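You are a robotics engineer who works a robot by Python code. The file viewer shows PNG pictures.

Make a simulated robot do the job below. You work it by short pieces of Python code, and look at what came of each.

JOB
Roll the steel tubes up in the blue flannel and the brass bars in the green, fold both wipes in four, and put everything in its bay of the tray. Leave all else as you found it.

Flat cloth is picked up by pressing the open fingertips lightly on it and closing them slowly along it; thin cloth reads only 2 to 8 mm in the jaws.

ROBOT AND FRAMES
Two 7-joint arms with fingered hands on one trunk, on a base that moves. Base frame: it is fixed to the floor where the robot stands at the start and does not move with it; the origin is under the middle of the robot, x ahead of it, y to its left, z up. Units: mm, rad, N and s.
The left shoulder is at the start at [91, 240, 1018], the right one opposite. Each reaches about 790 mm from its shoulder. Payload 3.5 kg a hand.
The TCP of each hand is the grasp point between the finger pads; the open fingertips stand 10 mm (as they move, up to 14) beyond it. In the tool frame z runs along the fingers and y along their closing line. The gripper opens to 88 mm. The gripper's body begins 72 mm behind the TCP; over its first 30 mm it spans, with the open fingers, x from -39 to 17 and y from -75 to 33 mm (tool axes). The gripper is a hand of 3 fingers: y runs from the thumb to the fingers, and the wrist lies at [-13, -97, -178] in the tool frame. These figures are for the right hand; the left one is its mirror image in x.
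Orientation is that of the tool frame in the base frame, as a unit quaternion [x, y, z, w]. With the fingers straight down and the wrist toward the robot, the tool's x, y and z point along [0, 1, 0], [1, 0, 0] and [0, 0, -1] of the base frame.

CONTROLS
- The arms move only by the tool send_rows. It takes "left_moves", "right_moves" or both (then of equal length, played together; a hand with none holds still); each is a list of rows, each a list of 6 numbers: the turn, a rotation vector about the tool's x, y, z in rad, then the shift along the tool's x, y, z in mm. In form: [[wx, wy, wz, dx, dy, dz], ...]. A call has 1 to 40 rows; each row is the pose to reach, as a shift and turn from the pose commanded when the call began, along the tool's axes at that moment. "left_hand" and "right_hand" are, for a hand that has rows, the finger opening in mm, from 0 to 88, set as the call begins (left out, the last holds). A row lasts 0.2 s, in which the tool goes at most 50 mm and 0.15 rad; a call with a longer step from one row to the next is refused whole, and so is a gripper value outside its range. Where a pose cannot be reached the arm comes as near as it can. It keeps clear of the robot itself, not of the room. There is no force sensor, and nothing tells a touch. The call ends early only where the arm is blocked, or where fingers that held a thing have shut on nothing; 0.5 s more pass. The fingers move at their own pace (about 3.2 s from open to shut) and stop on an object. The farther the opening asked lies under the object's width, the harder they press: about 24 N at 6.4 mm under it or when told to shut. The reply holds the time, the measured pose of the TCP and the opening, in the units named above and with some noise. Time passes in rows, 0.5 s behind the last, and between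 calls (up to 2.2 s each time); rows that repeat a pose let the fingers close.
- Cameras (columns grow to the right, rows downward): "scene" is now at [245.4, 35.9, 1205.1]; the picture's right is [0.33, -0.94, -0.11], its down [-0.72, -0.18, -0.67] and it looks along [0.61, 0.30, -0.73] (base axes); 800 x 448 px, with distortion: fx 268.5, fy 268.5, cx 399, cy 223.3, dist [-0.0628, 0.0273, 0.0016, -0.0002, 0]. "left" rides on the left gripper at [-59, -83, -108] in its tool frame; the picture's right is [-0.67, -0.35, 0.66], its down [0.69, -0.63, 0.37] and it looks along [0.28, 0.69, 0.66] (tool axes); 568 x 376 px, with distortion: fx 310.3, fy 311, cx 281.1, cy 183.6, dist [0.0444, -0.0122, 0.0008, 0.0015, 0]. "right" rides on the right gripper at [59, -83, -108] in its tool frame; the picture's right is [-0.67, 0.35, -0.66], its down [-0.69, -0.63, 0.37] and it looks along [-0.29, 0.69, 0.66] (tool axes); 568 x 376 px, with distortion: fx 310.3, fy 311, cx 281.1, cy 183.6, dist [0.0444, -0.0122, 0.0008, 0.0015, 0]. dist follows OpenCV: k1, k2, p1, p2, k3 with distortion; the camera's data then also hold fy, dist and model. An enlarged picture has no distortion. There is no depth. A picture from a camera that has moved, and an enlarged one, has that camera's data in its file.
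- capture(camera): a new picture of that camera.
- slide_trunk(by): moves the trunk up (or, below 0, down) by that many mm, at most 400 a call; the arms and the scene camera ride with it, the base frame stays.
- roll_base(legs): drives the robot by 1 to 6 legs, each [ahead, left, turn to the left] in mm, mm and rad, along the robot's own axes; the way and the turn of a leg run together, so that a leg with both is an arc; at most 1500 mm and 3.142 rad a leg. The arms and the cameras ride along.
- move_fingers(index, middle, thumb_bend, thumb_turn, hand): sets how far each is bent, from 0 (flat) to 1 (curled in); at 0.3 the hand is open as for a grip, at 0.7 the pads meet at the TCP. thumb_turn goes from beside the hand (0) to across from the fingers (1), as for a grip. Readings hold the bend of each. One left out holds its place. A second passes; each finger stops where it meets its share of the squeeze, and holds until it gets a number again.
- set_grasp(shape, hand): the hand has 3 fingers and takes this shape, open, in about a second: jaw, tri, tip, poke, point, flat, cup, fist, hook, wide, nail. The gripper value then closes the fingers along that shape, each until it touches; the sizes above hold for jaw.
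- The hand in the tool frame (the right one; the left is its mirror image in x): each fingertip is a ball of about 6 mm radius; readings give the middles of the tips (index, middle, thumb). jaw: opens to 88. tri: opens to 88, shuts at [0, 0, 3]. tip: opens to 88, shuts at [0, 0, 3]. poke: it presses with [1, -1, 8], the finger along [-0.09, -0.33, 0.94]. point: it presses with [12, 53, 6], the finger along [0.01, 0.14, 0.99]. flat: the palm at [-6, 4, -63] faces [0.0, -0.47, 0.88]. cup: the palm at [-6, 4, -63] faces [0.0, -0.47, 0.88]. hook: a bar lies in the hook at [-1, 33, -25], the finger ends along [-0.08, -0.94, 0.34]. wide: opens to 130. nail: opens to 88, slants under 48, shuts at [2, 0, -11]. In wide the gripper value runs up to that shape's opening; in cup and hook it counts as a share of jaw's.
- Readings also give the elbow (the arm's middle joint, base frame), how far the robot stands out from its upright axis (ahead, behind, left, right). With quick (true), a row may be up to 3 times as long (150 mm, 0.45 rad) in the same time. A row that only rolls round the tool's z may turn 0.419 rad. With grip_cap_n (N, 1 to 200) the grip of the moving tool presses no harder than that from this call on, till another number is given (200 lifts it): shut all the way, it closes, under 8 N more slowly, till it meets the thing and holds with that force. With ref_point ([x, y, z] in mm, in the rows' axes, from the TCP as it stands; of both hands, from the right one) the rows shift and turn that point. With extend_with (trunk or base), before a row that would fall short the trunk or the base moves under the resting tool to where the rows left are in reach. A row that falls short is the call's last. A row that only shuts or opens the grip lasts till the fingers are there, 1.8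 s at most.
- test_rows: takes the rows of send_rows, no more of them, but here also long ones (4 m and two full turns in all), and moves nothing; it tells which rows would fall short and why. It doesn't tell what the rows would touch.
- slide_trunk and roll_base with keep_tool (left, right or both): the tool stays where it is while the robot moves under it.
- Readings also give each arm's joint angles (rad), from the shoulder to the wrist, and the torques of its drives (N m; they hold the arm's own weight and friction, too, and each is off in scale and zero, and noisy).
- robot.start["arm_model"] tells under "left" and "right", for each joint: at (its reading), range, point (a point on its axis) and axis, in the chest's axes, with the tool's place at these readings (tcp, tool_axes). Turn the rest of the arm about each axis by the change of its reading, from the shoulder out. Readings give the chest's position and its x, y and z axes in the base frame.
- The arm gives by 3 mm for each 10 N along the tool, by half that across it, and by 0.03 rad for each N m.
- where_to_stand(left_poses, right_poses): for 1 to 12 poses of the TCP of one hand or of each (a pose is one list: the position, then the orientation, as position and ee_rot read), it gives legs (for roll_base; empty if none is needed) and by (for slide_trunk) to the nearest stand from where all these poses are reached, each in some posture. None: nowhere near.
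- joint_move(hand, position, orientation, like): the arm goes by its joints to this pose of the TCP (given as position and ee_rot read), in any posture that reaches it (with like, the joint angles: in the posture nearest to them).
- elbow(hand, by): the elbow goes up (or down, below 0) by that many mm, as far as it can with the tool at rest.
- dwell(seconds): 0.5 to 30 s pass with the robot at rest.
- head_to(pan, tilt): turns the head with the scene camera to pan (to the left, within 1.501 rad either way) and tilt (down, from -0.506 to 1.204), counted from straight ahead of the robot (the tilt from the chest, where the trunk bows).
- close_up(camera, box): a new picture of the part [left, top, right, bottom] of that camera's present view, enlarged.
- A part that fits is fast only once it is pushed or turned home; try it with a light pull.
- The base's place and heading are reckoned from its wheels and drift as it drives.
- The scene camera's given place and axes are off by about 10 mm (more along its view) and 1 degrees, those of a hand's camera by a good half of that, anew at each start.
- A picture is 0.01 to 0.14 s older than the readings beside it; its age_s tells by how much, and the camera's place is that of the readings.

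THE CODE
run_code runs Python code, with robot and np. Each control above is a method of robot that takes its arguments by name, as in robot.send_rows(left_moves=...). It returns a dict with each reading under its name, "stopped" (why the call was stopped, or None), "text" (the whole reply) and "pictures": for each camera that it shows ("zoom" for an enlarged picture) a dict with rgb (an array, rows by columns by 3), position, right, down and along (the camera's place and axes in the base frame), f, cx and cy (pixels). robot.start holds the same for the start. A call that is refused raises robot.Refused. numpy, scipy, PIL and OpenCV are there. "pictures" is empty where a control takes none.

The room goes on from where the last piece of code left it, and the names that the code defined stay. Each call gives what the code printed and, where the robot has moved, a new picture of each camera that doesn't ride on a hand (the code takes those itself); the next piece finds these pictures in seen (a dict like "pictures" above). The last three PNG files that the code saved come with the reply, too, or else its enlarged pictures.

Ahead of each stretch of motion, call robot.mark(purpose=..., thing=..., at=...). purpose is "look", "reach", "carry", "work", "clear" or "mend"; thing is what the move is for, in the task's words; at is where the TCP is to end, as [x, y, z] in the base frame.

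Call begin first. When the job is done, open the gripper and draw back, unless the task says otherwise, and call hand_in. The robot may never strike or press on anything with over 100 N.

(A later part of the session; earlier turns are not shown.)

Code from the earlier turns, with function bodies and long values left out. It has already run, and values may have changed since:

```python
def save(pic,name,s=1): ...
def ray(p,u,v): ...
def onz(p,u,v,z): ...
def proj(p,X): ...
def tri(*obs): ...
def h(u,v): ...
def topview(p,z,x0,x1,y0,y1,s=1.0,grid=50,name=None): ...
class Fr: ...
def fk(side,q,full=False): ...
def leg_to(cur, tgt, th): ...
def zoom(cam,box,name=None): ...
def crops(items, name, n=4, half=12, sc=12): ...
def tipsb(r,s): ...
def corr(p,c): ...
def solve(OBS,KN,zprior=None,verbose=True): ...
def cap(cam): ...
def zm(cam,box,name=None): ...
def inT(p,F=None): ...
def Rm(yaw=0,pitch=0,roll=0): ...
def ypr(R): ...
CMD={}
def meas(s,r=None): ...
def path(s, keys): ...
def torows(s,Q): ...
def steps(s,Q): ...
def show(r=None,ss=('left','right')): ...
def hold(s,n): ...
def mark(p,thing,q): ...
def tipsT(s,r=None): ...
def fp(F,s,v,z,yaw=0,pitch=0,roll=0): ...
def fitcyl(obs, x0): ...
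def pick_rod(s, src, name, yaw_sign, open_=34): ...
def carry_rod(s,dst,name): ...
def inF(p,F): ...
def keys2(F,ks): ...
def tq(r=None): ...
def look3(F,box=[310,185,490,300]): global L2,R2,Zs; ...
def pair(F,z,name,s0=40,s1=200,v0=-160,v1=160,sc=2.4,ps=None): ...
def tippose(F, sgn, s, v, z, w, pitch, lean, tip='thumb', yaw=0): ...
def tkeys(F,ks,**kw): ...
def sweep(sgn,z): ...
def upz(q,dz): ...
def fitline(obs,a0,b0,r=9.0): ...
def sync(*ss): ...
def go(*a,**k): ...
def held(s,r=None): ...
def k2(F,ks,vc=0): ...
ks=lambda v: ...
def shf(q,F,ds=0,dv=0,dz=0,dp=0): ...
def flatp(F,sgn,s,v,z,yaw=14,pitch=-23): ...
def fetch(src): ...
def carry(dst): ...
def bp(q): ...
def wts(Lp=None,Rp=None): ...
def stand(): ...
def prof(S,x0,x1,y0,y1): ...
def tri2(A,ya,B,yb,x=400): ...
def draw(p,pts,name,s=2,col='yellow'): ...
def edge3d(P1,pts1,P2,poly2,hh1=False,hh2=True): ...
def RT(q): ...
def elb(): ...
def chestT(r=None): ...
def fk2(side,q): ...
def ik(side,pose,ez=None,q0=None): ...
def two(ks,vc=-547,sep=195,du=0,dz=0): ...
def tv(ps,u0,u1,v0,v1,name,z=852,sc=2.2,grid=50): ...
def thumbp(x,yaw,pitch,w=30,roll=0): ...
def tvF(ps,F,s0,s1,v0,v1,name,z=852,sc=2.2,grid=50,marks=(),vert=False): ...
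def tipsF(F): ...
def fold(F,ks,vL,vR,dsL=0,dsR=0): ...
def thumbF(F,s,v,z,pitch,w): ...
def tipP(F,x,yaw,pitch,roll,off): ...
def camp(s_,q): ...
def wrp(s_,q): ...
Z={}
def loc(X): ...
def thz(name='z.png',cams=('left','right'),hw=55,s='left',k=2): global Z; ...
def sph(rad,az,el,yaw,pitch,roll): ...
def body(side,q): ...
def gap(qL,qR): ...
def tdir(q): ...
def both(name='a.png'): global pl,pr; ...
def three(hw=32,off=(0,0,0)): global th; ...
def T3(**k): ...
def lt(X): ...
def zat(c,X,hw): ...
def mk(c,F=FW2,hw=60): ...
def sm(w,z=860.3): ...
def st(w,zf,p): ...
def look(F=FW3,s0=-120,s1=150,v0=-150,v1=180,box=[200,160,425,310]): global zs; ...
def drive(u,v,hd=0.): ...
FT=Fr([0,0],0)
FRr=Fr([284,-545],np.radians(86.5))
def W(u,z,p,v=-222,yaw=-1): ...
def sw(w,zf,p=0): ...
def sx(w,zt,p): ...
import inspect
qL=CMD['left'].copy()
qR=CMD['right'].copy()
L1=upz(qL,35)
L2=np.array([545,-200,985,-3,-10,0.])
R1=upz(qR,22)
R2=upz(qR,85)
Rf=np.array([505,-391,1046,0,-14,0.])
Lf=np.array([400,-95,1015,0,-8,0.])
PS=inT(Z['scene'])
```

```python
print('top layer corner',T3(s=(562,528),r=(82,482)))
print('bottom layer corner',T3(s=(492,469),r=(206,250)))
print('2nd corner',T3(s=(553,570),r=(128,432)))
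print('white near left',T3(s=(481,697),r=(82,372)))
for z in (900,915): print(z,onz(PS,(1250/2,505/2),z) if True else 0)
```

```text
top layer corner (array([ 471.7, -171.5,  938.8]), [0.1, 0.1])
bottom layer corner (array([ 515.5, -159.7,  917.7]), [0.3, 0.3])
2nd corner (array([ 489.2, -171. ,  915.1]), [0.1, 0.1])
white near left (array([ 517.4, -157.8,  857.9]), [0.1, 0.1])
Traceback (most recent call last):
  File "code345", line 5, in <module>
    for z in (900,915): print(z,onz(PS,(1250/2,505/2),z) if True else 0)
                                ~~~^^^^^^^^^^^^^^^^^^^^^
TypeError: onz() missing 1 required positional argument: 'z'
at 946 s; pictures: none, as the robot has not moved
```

```python
def WR(u,z,p,v=-221,yaw=0): return np.array([u,v,z,yaw,p,0.])
mark('carry','red wipe',WR(617,882,-14))
go(R=[(2,WR(502,1022,-14)),(2,WR(496,996,-14)),(2,WR(505,978,-14)),(2,WR(531,956,-14)),(2,WR(563,932,-14)),(2,WR(592,907,-14)),(2,WR(610,891,-13)),(2,WR(616,883,-12))])
elb()
both()
zat('scene',[555,-226,860],130)
```

```text
t949.7 right [ 615.9 -221.4  883.6   -0.1  -12.1   -0.3] err [-0.1 -0.4  0.6 -0.1 -0.1 -0.3] w 0.0 bend [0.72, 0.72, 0.62, 1.0]
elbows [ 151.1  329.4 1123. ] [ 297.8 -457.6 1041. ] 
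 jl [1.67, 1.524, -0.908, 2.236, 1.772, -1.702, 1.691] 
 jr [1.707, 0.667, -1.234, 1.302, 1.145, -1.356, 1.546]
at 950 s; pictures: scene, a.png, z_scene.png
```

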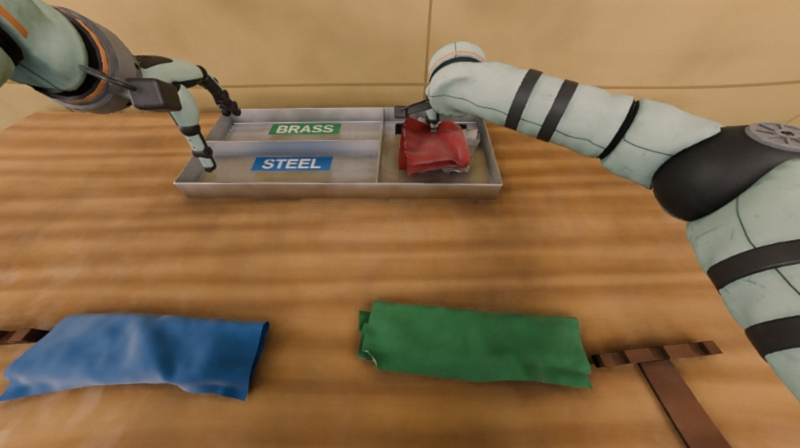

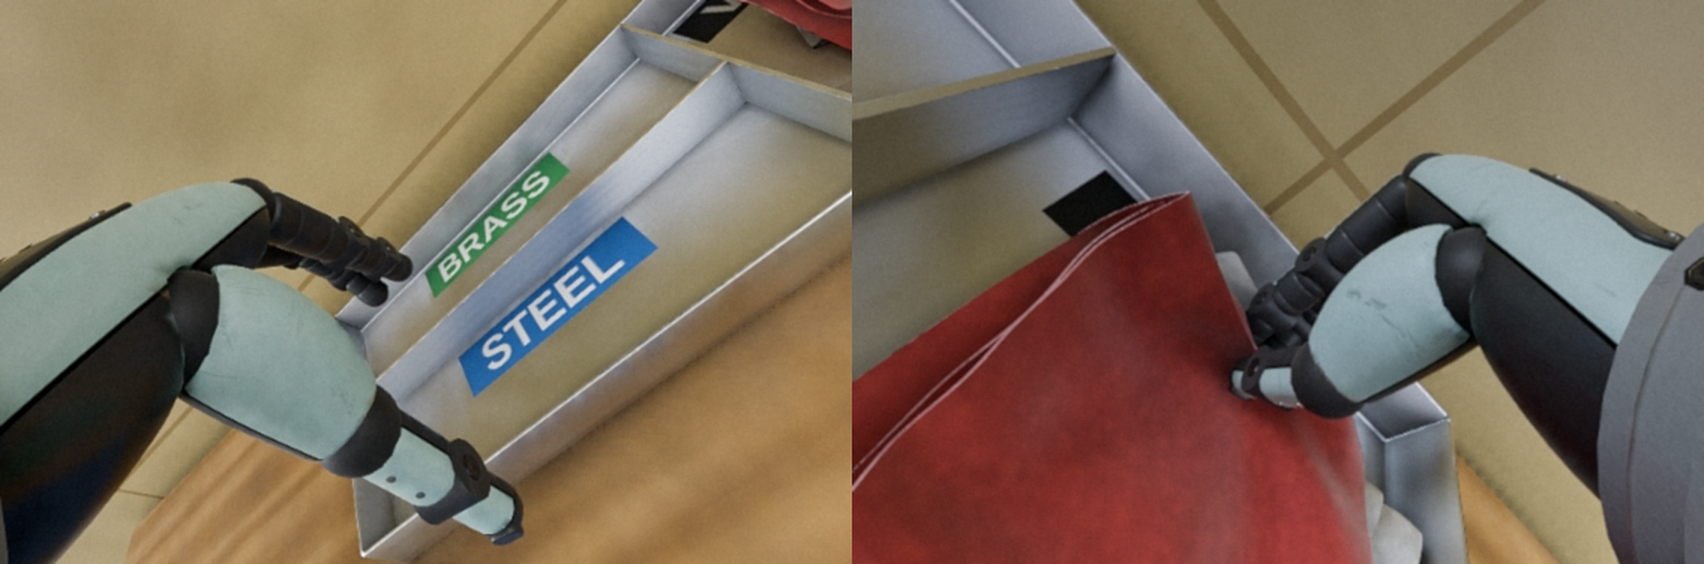

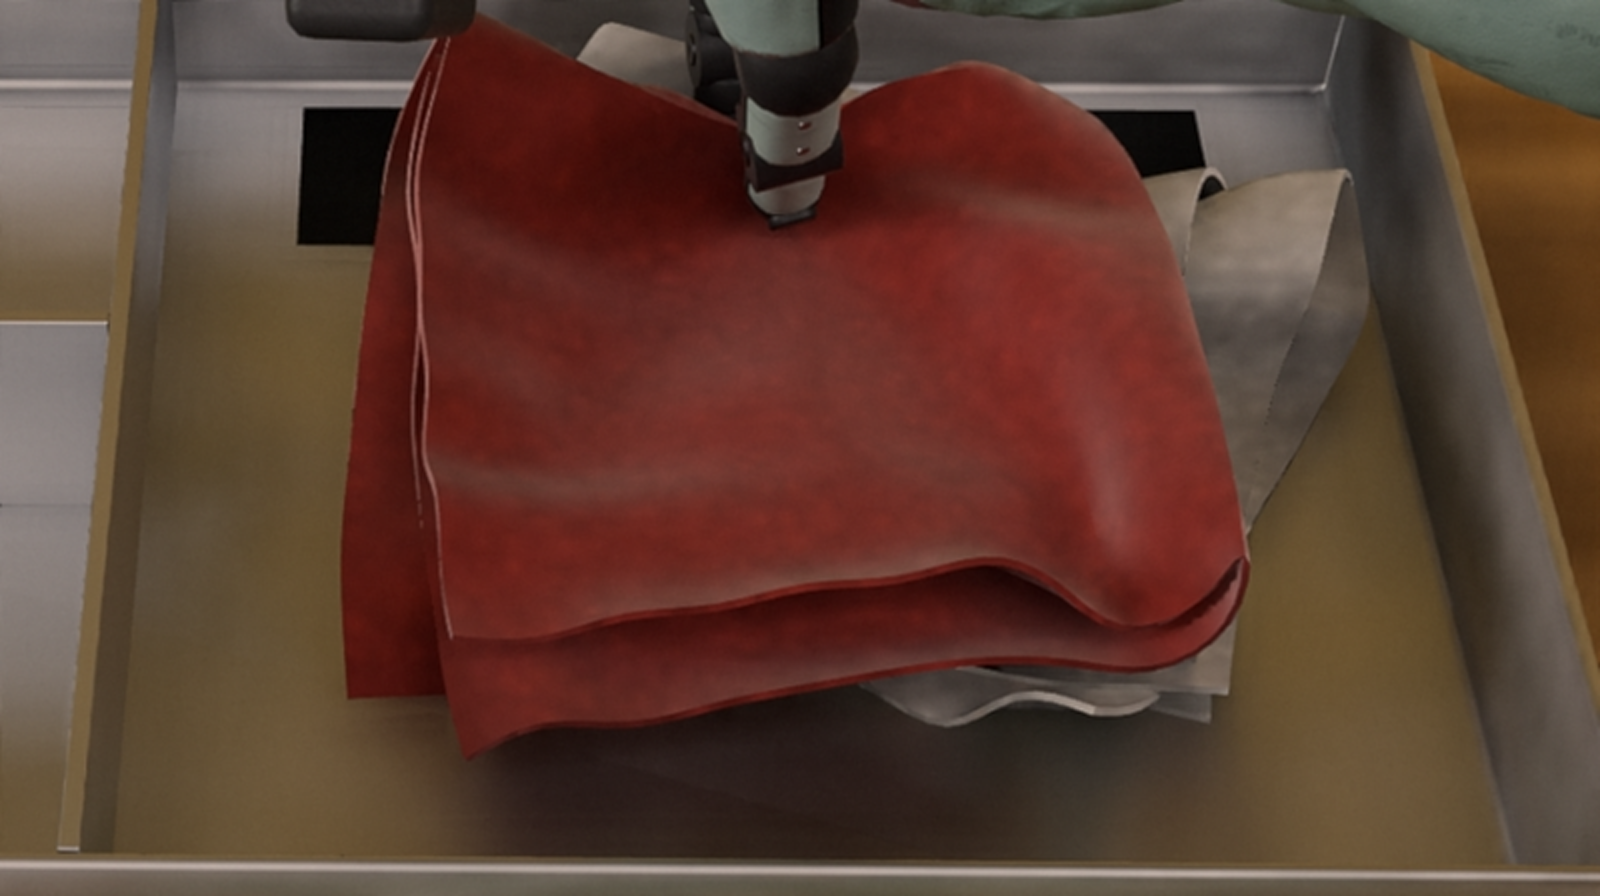

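```python
mark('clear','red wipe',WR(612,935,-14))
go(R=[(4,WR(623,884,-12)),(1,WR(624,886,-12))],rh=26)
go(R=[(2,WR(622,908,-13)),(2,WR(610,945,-14))])
both()
zat('scene',[555,-226,860],130)
```

```text
t952.0 right [ 624.5 -221.1  885.9   -0.1  -12.1   -0.3] err [ 0.5 -0.1 -0.1 -0.1 -0.1 -0.3] w 25.5 bend [0.58, 0.58, 0.58, 1.0]
t953.2 right [ 609.8 -221.4  945.4   -0.1  -14.1    0. ] err [-0.2 -0.4  0.4 -0.1 -0.1  0. ] w 25.2 bend [0.58, 0.58, 0.58, 1.0]
at 953 s; pictures: scene, a.png, z_scene.png
```

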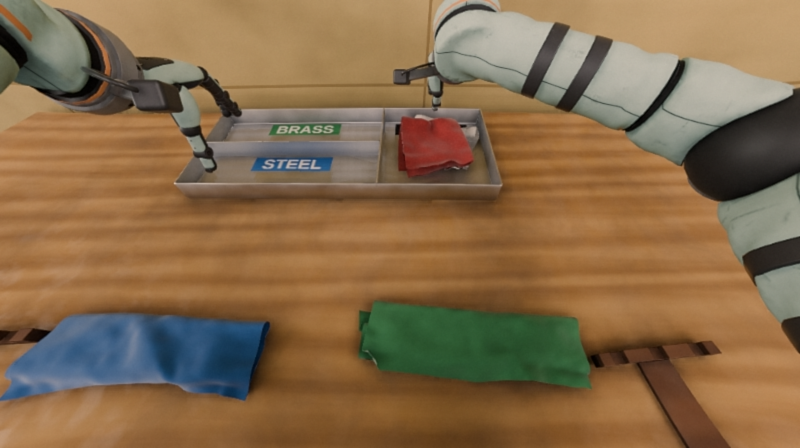

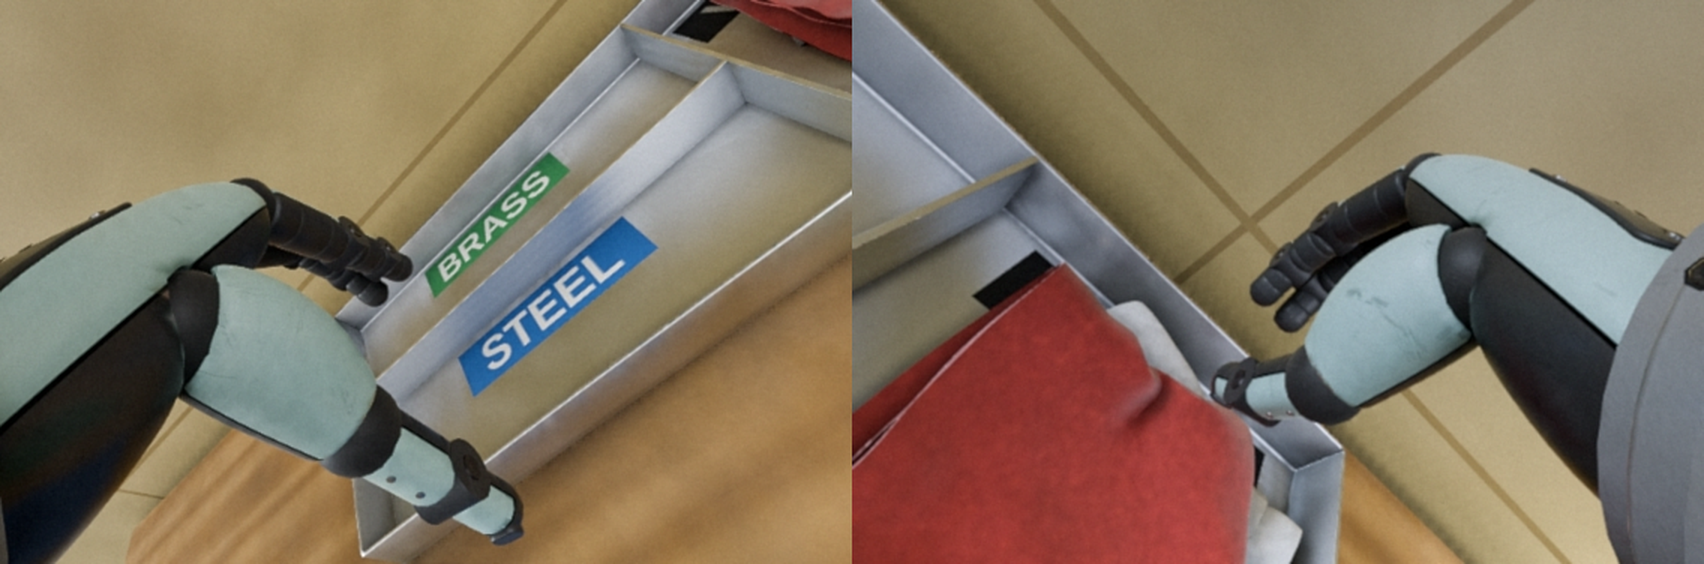

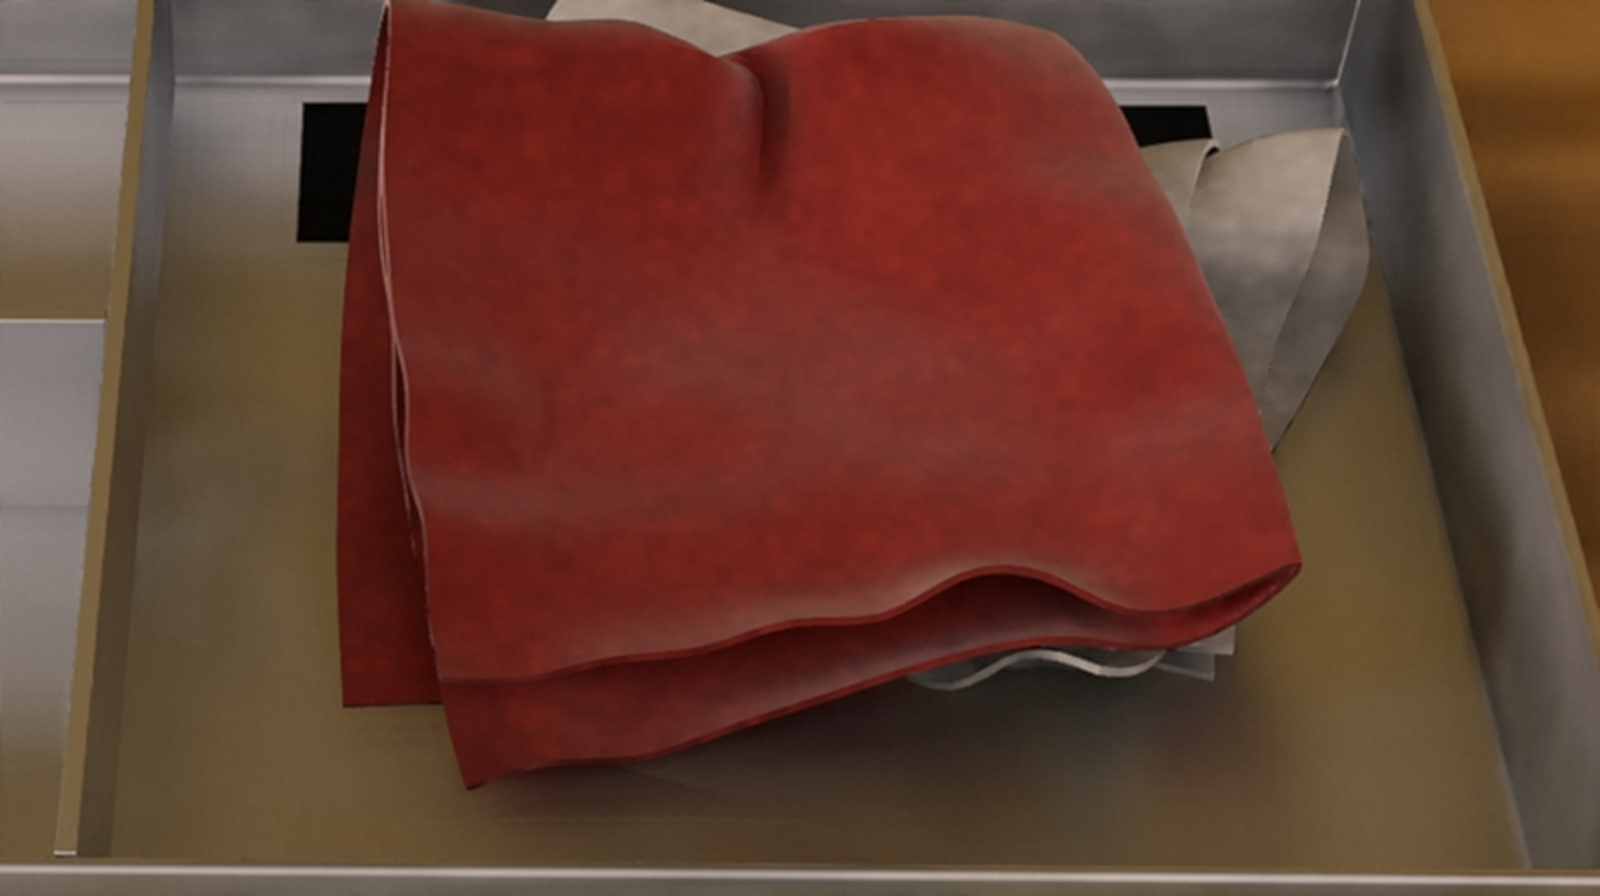

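```python
zat('scene',[200,-250,860],190); PG=inT(Z['scene'])
import shutil; shutil.copy('z_scene.png','g1.png')
sc=inT(cap('scene')) if not isinstance(cap('scene'),dict) or True else None
tvF([PG],FT,100,320,-440,-60,'g2.png',z=862,sc=3.2,grid=25)
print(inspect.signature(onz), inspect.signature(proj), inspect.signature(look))
zat('scene',[550,60,870],230); PT=inT(Z['scene'])
tvF([PT],FT,400,700,-160,300,'g3.png',z=888,sc=2.6,grid=25)
```

```text
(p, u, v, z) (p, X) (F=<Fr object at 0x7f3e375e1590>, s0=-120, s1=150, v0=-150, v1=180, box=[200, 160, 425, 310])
at 953 s; pictures: g2.png, z_scene.png, g3.png
```

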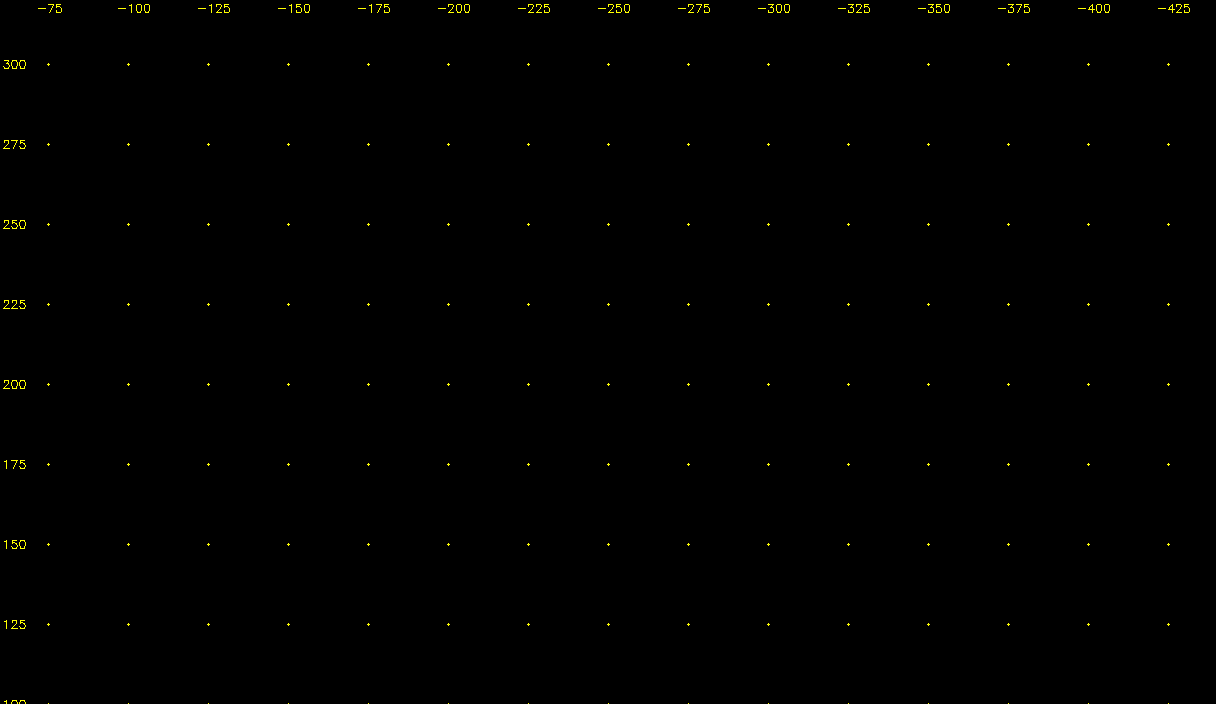

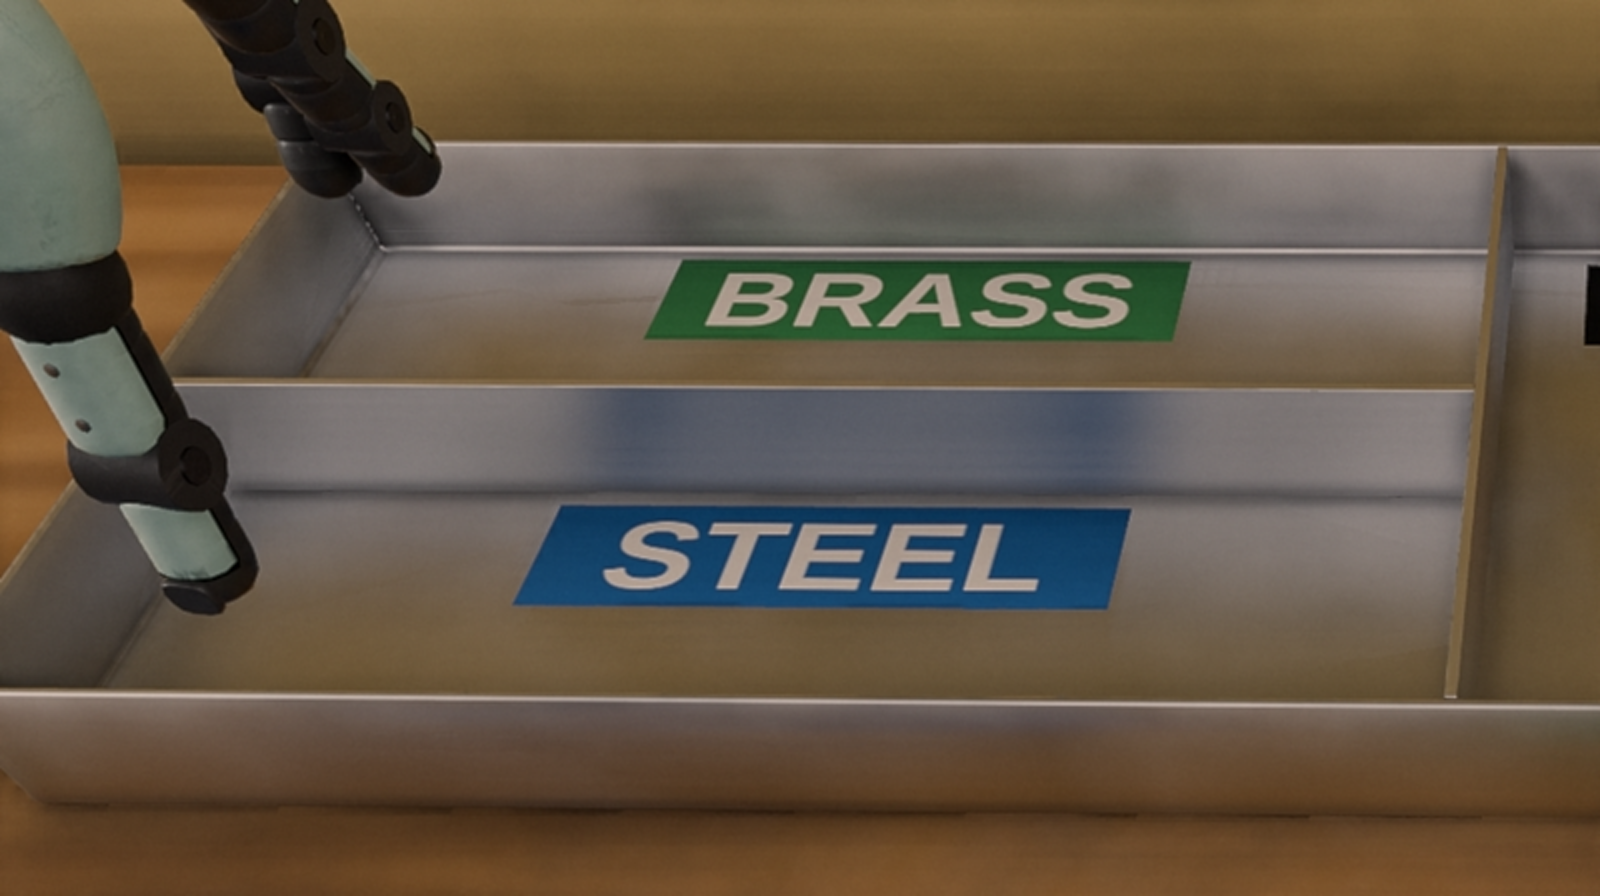

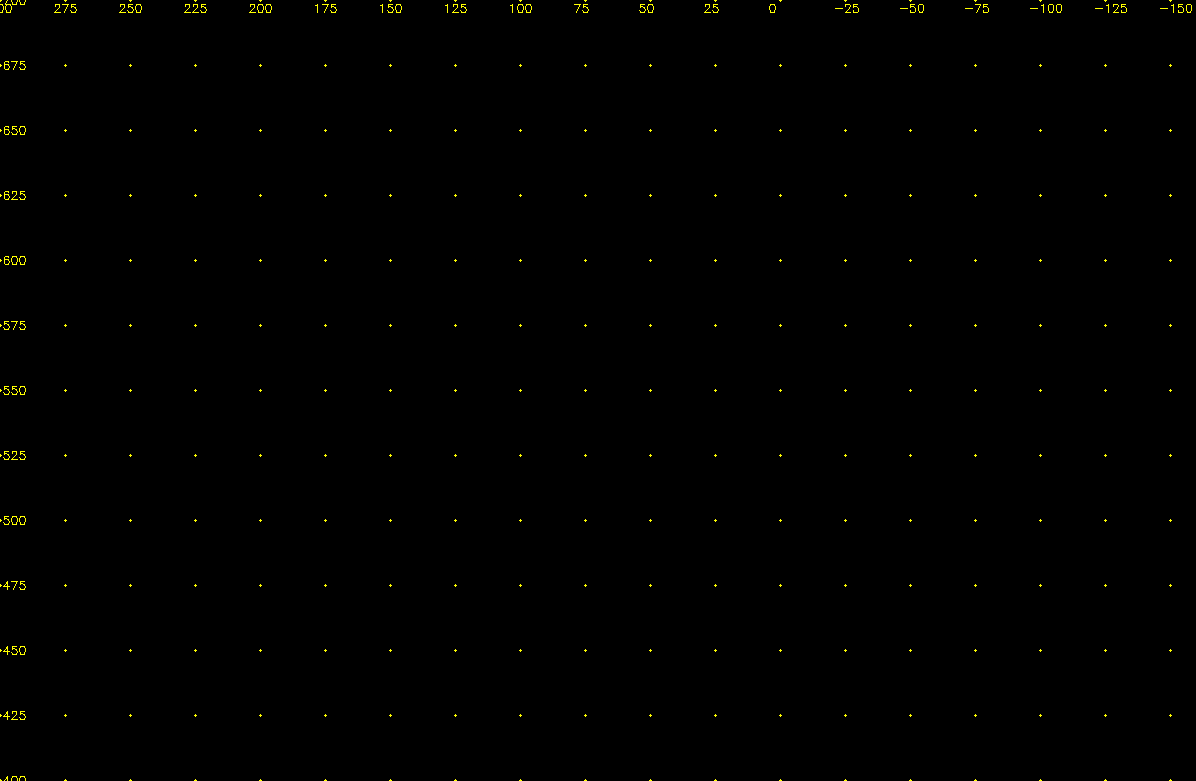

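```python
tvF([Z['scene']],FT,400,700,-160,300,'g3.png',z=888,sc=2.6,grid=25)
for nm,px in [('near rim L',(0,690)),('near rim R',(1452,700)),('div L',(175,380)),('div R',(1475,388)),('far R',(1503,148)),('far L',(440,143))]:
    print(nm,np.round(onz(PT,px[0]/2,px[1]/2,888),1))
print('floor far L',np.round(onz(PT,385/2,248/2,854),1),'floor div',np.round(onz(PT,1465/2,496/2,854),1), 'floor far R',np.round(onz(PT,1487/2,251/2,854),1))
zat('scene',[200,-250,860],190)
tvF([Z['scene']],FT,100,320,-440,-60,'g2.png',z=862,sc=3.2,grid=25)
```

```text
near rim L [452.  225.3 888. ]
near rim R [ 443.2 -115.8  888. ]
div L [566.3 231.9 888. ]
div R [ 556.1 -117.3  888. ]
far R [ 667.7 -122.   888. ]
far L [677.7 198.4 888. ]
floor far L [676.  232.3 854. ] floor div [ 553.3 -112.4  854. ] floor far R [ 667.  -115.1  854. ]
at 953 s; pictures: g3.png, z_scene.png, g2.png
```

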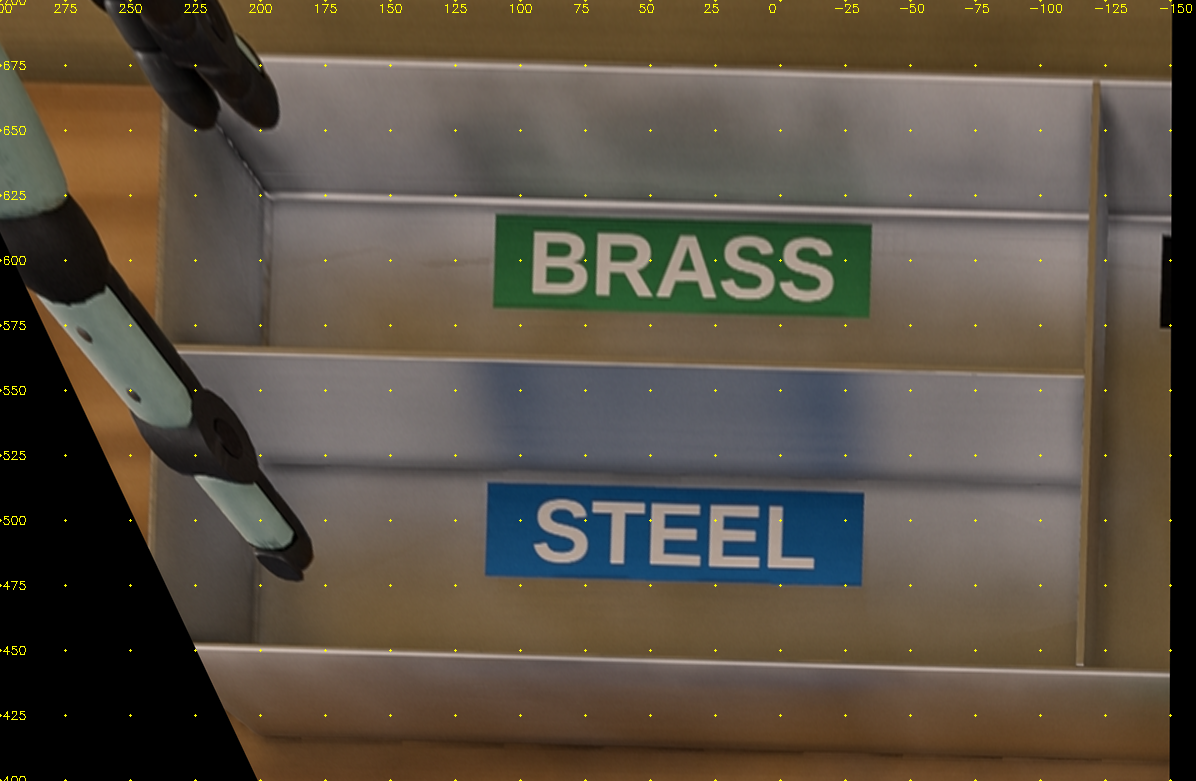

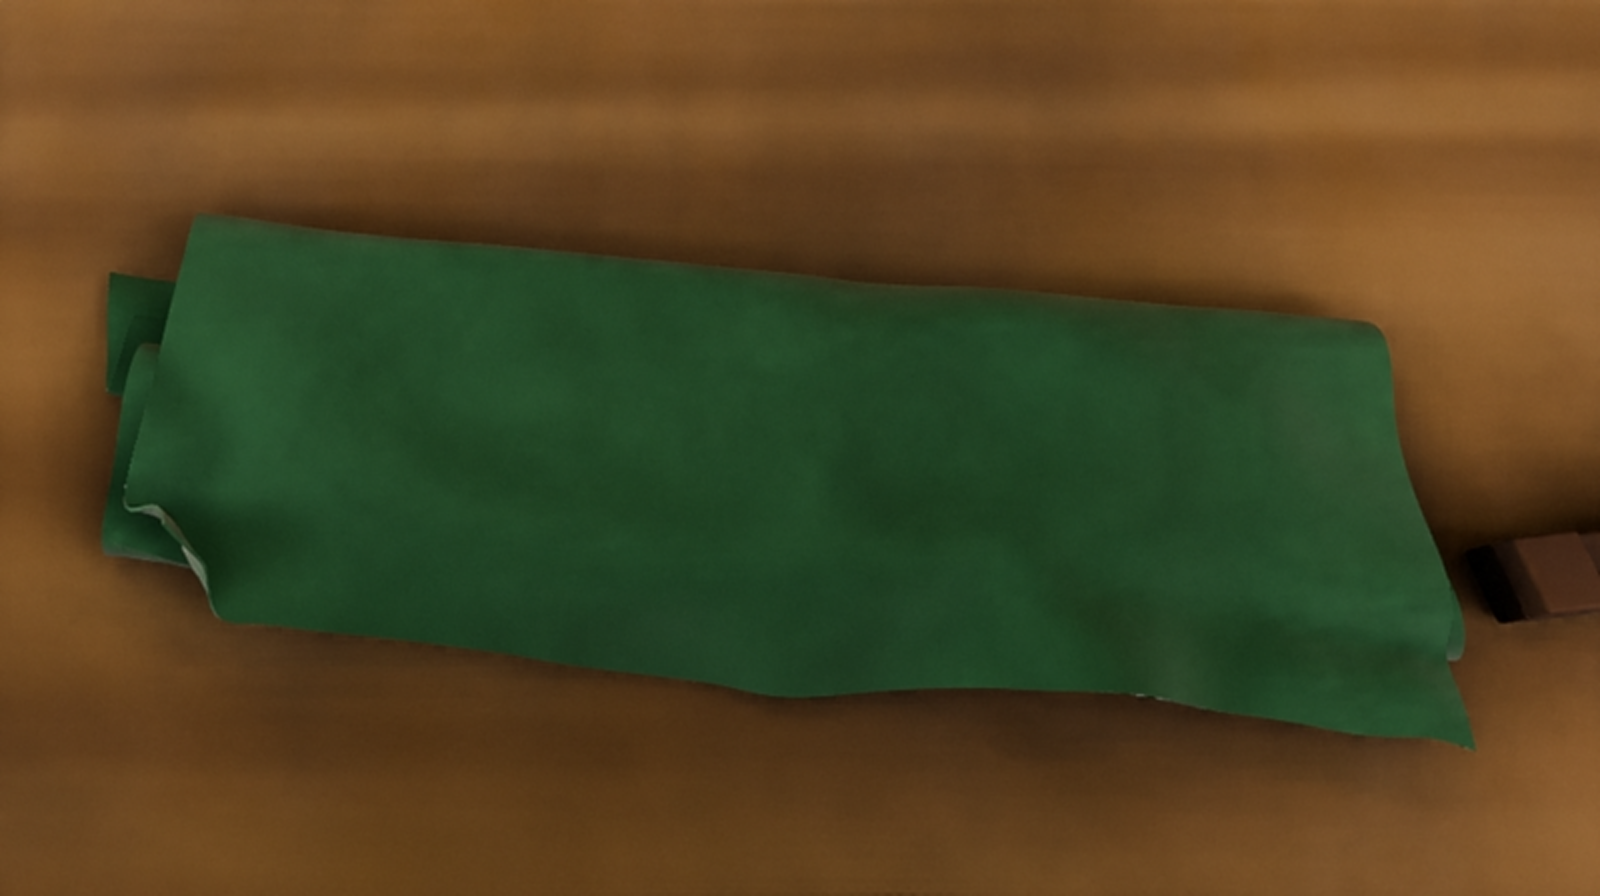

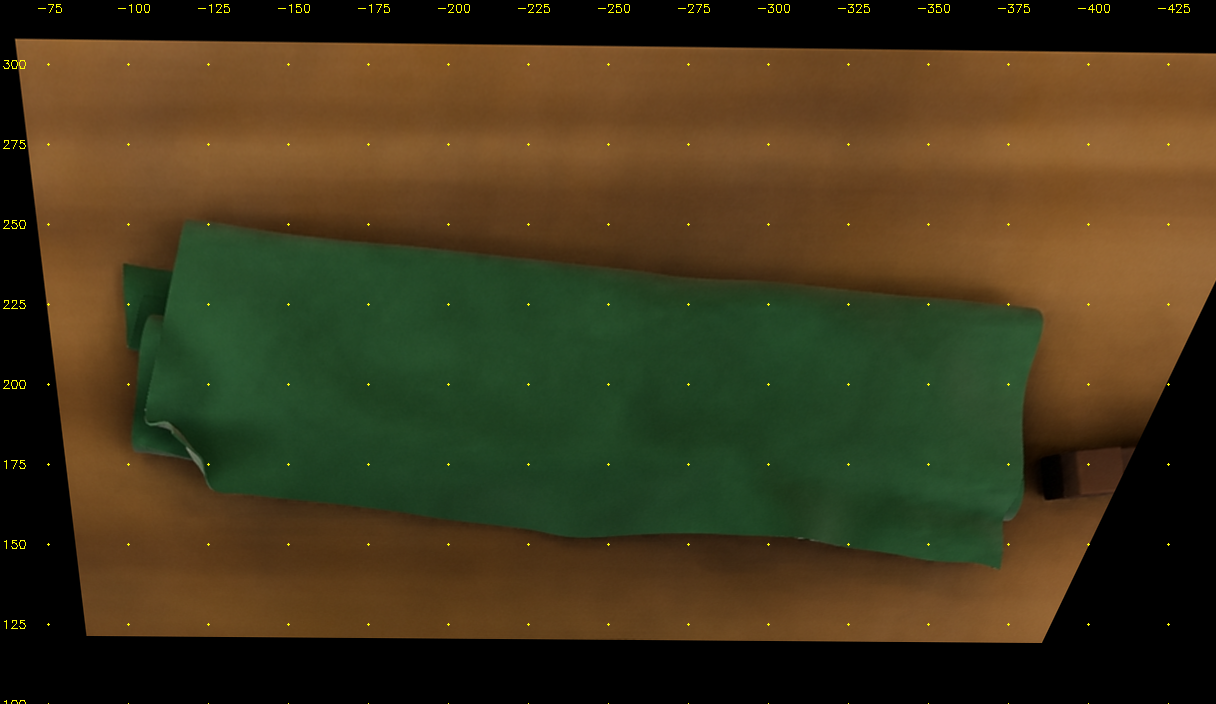

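```python
FGr=Fr([202,-243],np.radians(-5.6)) if abs(FRr.th)<3.2 else Fr([202,-243],-5.6)
print(vars(FRr), vars(FGr))
def pair(F,s,z,p=0,d=66,lean=10,dv=0):
    return fp(F,s,dv+d,z,0,p,-lean), fp(F,s,dv-d,z,0,p,lean)
a,b=pair(FGr,0,915)
print(a,b,gap(a,b))
```

```text
{'o': array([ 284., -545.,    0.]), 'th': np.float64(1.509709802975095), 'R': array([[ 0.1, -1. ,  0. ],
       [ 1. ,  0.1,  0. ],
       [ 0. ,  0. ,  1. ]])} {'o': array([ 202., -243.,    0.]), 'th': np.float64(-0.09773843811168245), 'R': array([[ 1. ,  0.1,  0. ],
       [-0.1,  1. , -0. ],
       [-0. ,  0. ,  1. ]])}
[ 208.4 -177.3  915.    -5.6    0.   -10. ] [ 195.6 -308.7  915.    -5.6    0.    10. ] (np.float64(-6.9), np.int64(6), np.int64(6))
at 953 s; pictures: none, as the robot has not moved
```

```python
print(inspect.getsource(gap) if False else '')
for d,lean in [(66,10),(66,13),(66,16),(70,10),(70,13),(60,16),(85,0)]:
    a,b=pair(FGr,0,862,0,d,lean); print(d,lean,gap(a,b))
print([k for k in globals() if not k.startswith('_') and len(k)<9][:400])
```

```text
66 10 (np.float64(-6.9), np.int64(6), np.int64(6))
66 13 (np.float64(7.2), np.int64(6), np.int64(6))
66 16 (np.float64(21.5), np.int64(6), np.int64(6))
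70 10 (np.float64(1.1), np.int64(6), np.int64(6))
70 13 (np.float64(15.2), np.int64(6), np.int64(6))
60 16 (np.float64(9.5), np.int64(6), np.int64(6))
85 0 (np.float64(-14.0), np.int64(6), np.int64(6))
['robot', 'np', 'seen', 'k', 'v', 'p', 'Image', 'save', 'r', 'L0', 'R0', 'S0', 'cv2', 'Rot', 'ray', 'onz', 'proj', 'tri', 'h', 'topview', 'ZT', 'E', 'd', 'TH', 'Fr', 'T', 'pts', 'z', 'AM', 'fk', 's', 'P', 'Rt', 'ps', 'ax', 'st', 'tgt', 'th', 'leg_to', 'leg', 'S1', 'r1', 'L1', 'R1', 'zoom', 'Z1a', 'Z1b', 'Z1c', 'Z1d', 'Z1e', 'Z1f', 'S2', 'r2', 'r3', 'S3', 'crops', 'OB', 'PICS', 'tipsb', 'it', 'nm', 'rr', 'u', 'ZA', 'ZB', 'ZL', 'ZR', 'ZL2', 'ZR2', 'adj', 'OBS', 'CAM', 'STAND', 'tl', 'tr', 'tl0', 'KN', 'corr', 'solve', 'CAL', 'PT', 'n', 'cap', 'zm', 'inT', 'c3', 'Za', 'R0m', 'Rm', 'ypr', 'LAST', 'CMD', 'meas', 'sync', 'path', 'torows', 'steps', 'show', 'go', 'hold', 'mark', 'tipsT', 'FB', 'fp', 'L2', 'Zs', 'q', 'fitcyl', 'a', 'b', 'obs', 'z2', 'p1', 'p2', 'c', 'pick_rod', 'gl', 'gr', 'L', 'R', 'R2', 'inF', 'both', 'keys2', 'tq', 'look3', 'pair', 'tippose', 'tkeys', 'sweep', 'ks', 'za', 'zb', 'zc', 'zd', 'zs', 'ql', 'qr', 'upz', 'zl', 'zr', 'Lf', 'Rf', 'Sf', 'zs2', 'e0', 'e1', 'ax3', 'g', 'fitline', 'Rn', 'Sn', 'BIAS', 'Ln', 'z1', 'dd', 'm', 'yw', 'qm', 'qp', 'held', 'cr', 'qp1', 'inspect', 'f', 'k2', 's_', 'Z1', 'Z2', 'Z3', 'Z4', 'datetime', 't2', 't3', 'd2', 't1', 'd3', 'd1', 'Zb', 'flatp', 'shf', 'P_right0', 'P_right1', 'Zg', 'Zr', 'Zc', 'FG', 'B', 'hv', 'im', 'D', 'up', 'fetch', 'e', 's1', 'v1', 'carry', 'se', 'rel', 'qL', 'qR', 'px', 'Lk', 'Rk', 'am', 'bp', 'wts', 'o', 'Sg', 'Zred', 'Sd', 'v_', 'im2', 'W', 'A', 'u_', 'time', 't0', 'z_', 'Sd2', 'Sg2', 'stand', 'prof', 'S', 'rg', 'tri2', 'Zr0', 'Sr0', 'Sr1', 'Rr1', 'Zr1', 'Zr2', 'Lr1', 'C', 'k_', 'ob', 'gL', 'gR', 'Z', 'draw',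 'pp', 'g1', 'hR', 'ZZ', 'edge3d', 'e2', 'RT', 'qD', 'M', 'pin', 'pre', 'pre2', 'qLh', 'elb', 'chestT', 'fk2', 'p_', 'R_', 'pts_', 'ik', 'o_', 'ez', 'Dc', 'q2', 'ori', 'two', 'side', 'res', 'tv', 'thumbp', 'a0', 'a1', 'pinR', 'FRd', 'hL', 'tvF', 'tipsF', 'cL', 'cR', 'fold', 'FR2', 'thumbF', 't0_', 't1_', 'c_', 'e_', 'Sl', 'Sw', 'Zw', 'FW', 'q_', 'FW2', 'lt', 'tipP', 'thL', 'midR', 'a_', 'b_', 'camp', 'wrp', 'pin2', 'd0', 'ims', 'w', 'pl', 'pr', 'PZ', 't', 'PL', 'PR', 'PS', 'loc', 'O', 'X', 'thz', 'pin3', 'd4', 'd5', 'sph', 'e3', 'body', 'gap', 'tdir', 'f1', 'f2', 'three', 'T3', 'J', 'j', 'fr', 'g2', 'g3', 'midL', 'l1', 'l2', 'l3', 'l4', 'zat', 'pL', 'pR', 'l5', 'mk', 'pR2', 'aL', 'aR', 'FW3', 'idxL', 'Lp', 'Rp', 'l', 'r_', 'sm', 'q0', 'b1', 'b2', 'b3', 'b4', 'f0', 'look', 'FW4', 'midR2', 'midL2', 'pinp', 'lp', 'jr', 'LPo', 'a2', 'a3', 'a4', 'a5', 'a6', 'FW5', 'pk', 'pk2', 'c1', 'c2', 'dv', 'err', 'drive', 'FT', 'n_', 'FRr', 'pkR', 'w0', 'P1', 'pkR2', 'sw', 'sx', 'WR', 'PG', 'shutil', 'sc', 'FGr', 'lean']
at 953 s; pictures: none, as the robot has not moved
```

```python
def pair(F,s,z,p=0,d=65,lean=13,dv=0):
    return fp(F,s,dv+d,z,0,p,-lean), fp(F,s,dv-d,z,0,p,lean)
a,b=pair(FGr,-4,925)
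mark('reach','green roll',a)
drive(-212,-243)
show(); stand()
for sd,q in (('left',a),('right',b)):
    q2=q.copy(); q2[2]=863
    print(sd, ik(sd,q2,1080))
print(CMD, gap(CMD['left'],CMD['right']))
```

```text
None (array([-211.3, -243.8]), np.float64(0.0244502600625628))
t955.1 left [ 312.4  -10.  1014.5    0.3   -7.9    0. ] err [0. 0. 0. 0. 0. 0.] w 80.7 bend [0.33, 0.34, 0.33, 0.98]
t955.1 right [ 513.7 -300.2  944.4    0.1  -13.9    0. ] err [0. 0. 0. 0. 0. 0.] w 25.2 bend [0.58, 0.58, 0.58, 1.0]
left (array([ 1.7,  1.1, -1.4,  2.5,  1.3, -1.6,  2.4]), array([ 156.6,  163.9, 1080. ]), np.float64(3.351909755034789e-05))
right (array([ 1.8,  1. , -1.4,  2.6,  1.5, -1.9,  2.8]), array([ 169.7, -622.1, 1080. ]), np.float64(5.5111914047718734e-05))
{'left': array([ 312.4,  -10. , 1014.5,    0.3,   -7.9,    0. ]), 'right': array([ 513.7, -300.2,  944.4,    0.1,  -13.9,    0. ])} (np.float64(186.3), np.int64(1), np.int64(6))
at 955 s; pictures: scene
```

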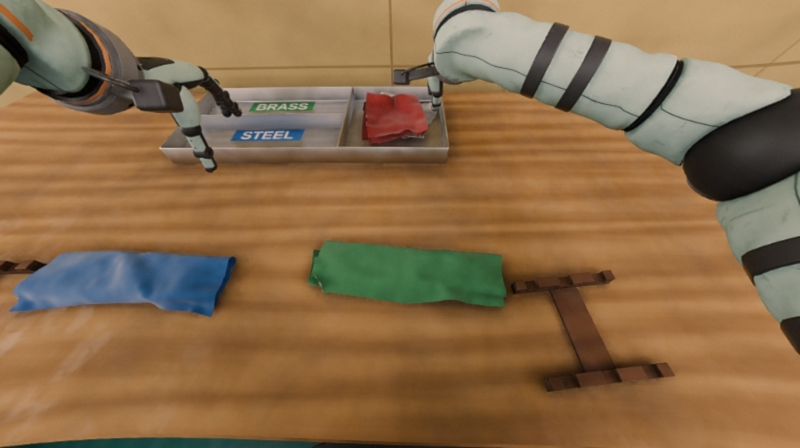

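```python
drive(-252,-250)
for sd,q in (('left',a),('right',b)):
    q2=q.copy(); q2[2]=863
    print(sd, np.round(ik(sd,q2,1080)[0],2).tolist(), np.round(ik(sd,q,1100)[0],2).tolist())
mL=(CMD['left']+a)/2; mL[2]=985
mR=(CMD['right']+b)/2; mR[2]=960; mR[1]-=10
print(gap(mL,mR))
go(L=[(6,mL),(6,a)],R=[(6,mR),(6,b)],lh=88,rh=88)
elb()
both()
zat('scene',[200,-245,860],190)
```

```text
None (array([-252.5, -246.9]), np.float64(0.13904181908872754))
left [1.71, 1.11, -1.39, 2.39, 1.3, -1.49, 2.23] [1.76, 1.14, -1.2, 2.38, 1.57, -1.6, 2.17]
right [1.75, 1.01, -1.4, 2.43, 1.41, -1.77, 2.61] [1.79, 1.04, -1.2, 2.42, 1.67, -1.88, 2.57]
(np.float64(90.6), np.int64(6), np.int64(6))
t959.9 left [ 204.6 -178.1  924.9   -5.5   -0.2  -12.9] err [ 0.3 -0.1 -0.1  0.1 -0.2  0.1] w 82.9 bend [0.3, 0.3, 0.34, 0.97]
t959.9 right [ 192.2 -306.9  924.3   -5.4   -0.    13. ] err [ 0.5  0.4 -0.7  0.2 -0.  -0. ] w 83.2 bend [0.3, 0.3, 0.33, 0.98]
elbows [ 103.6  170.3 1078. ] [ 116.9 -635.4 1112. ] 
 jl [1.662, 1.11, -1.073, 2.388, 1.602, -1.71, 2.189] 
 jr [1.841, 1.054, -1.243, 2.426, 1.669, -1.845, 2.574]
at 960 s; pictures: scene, a.png, z_scene.png
```

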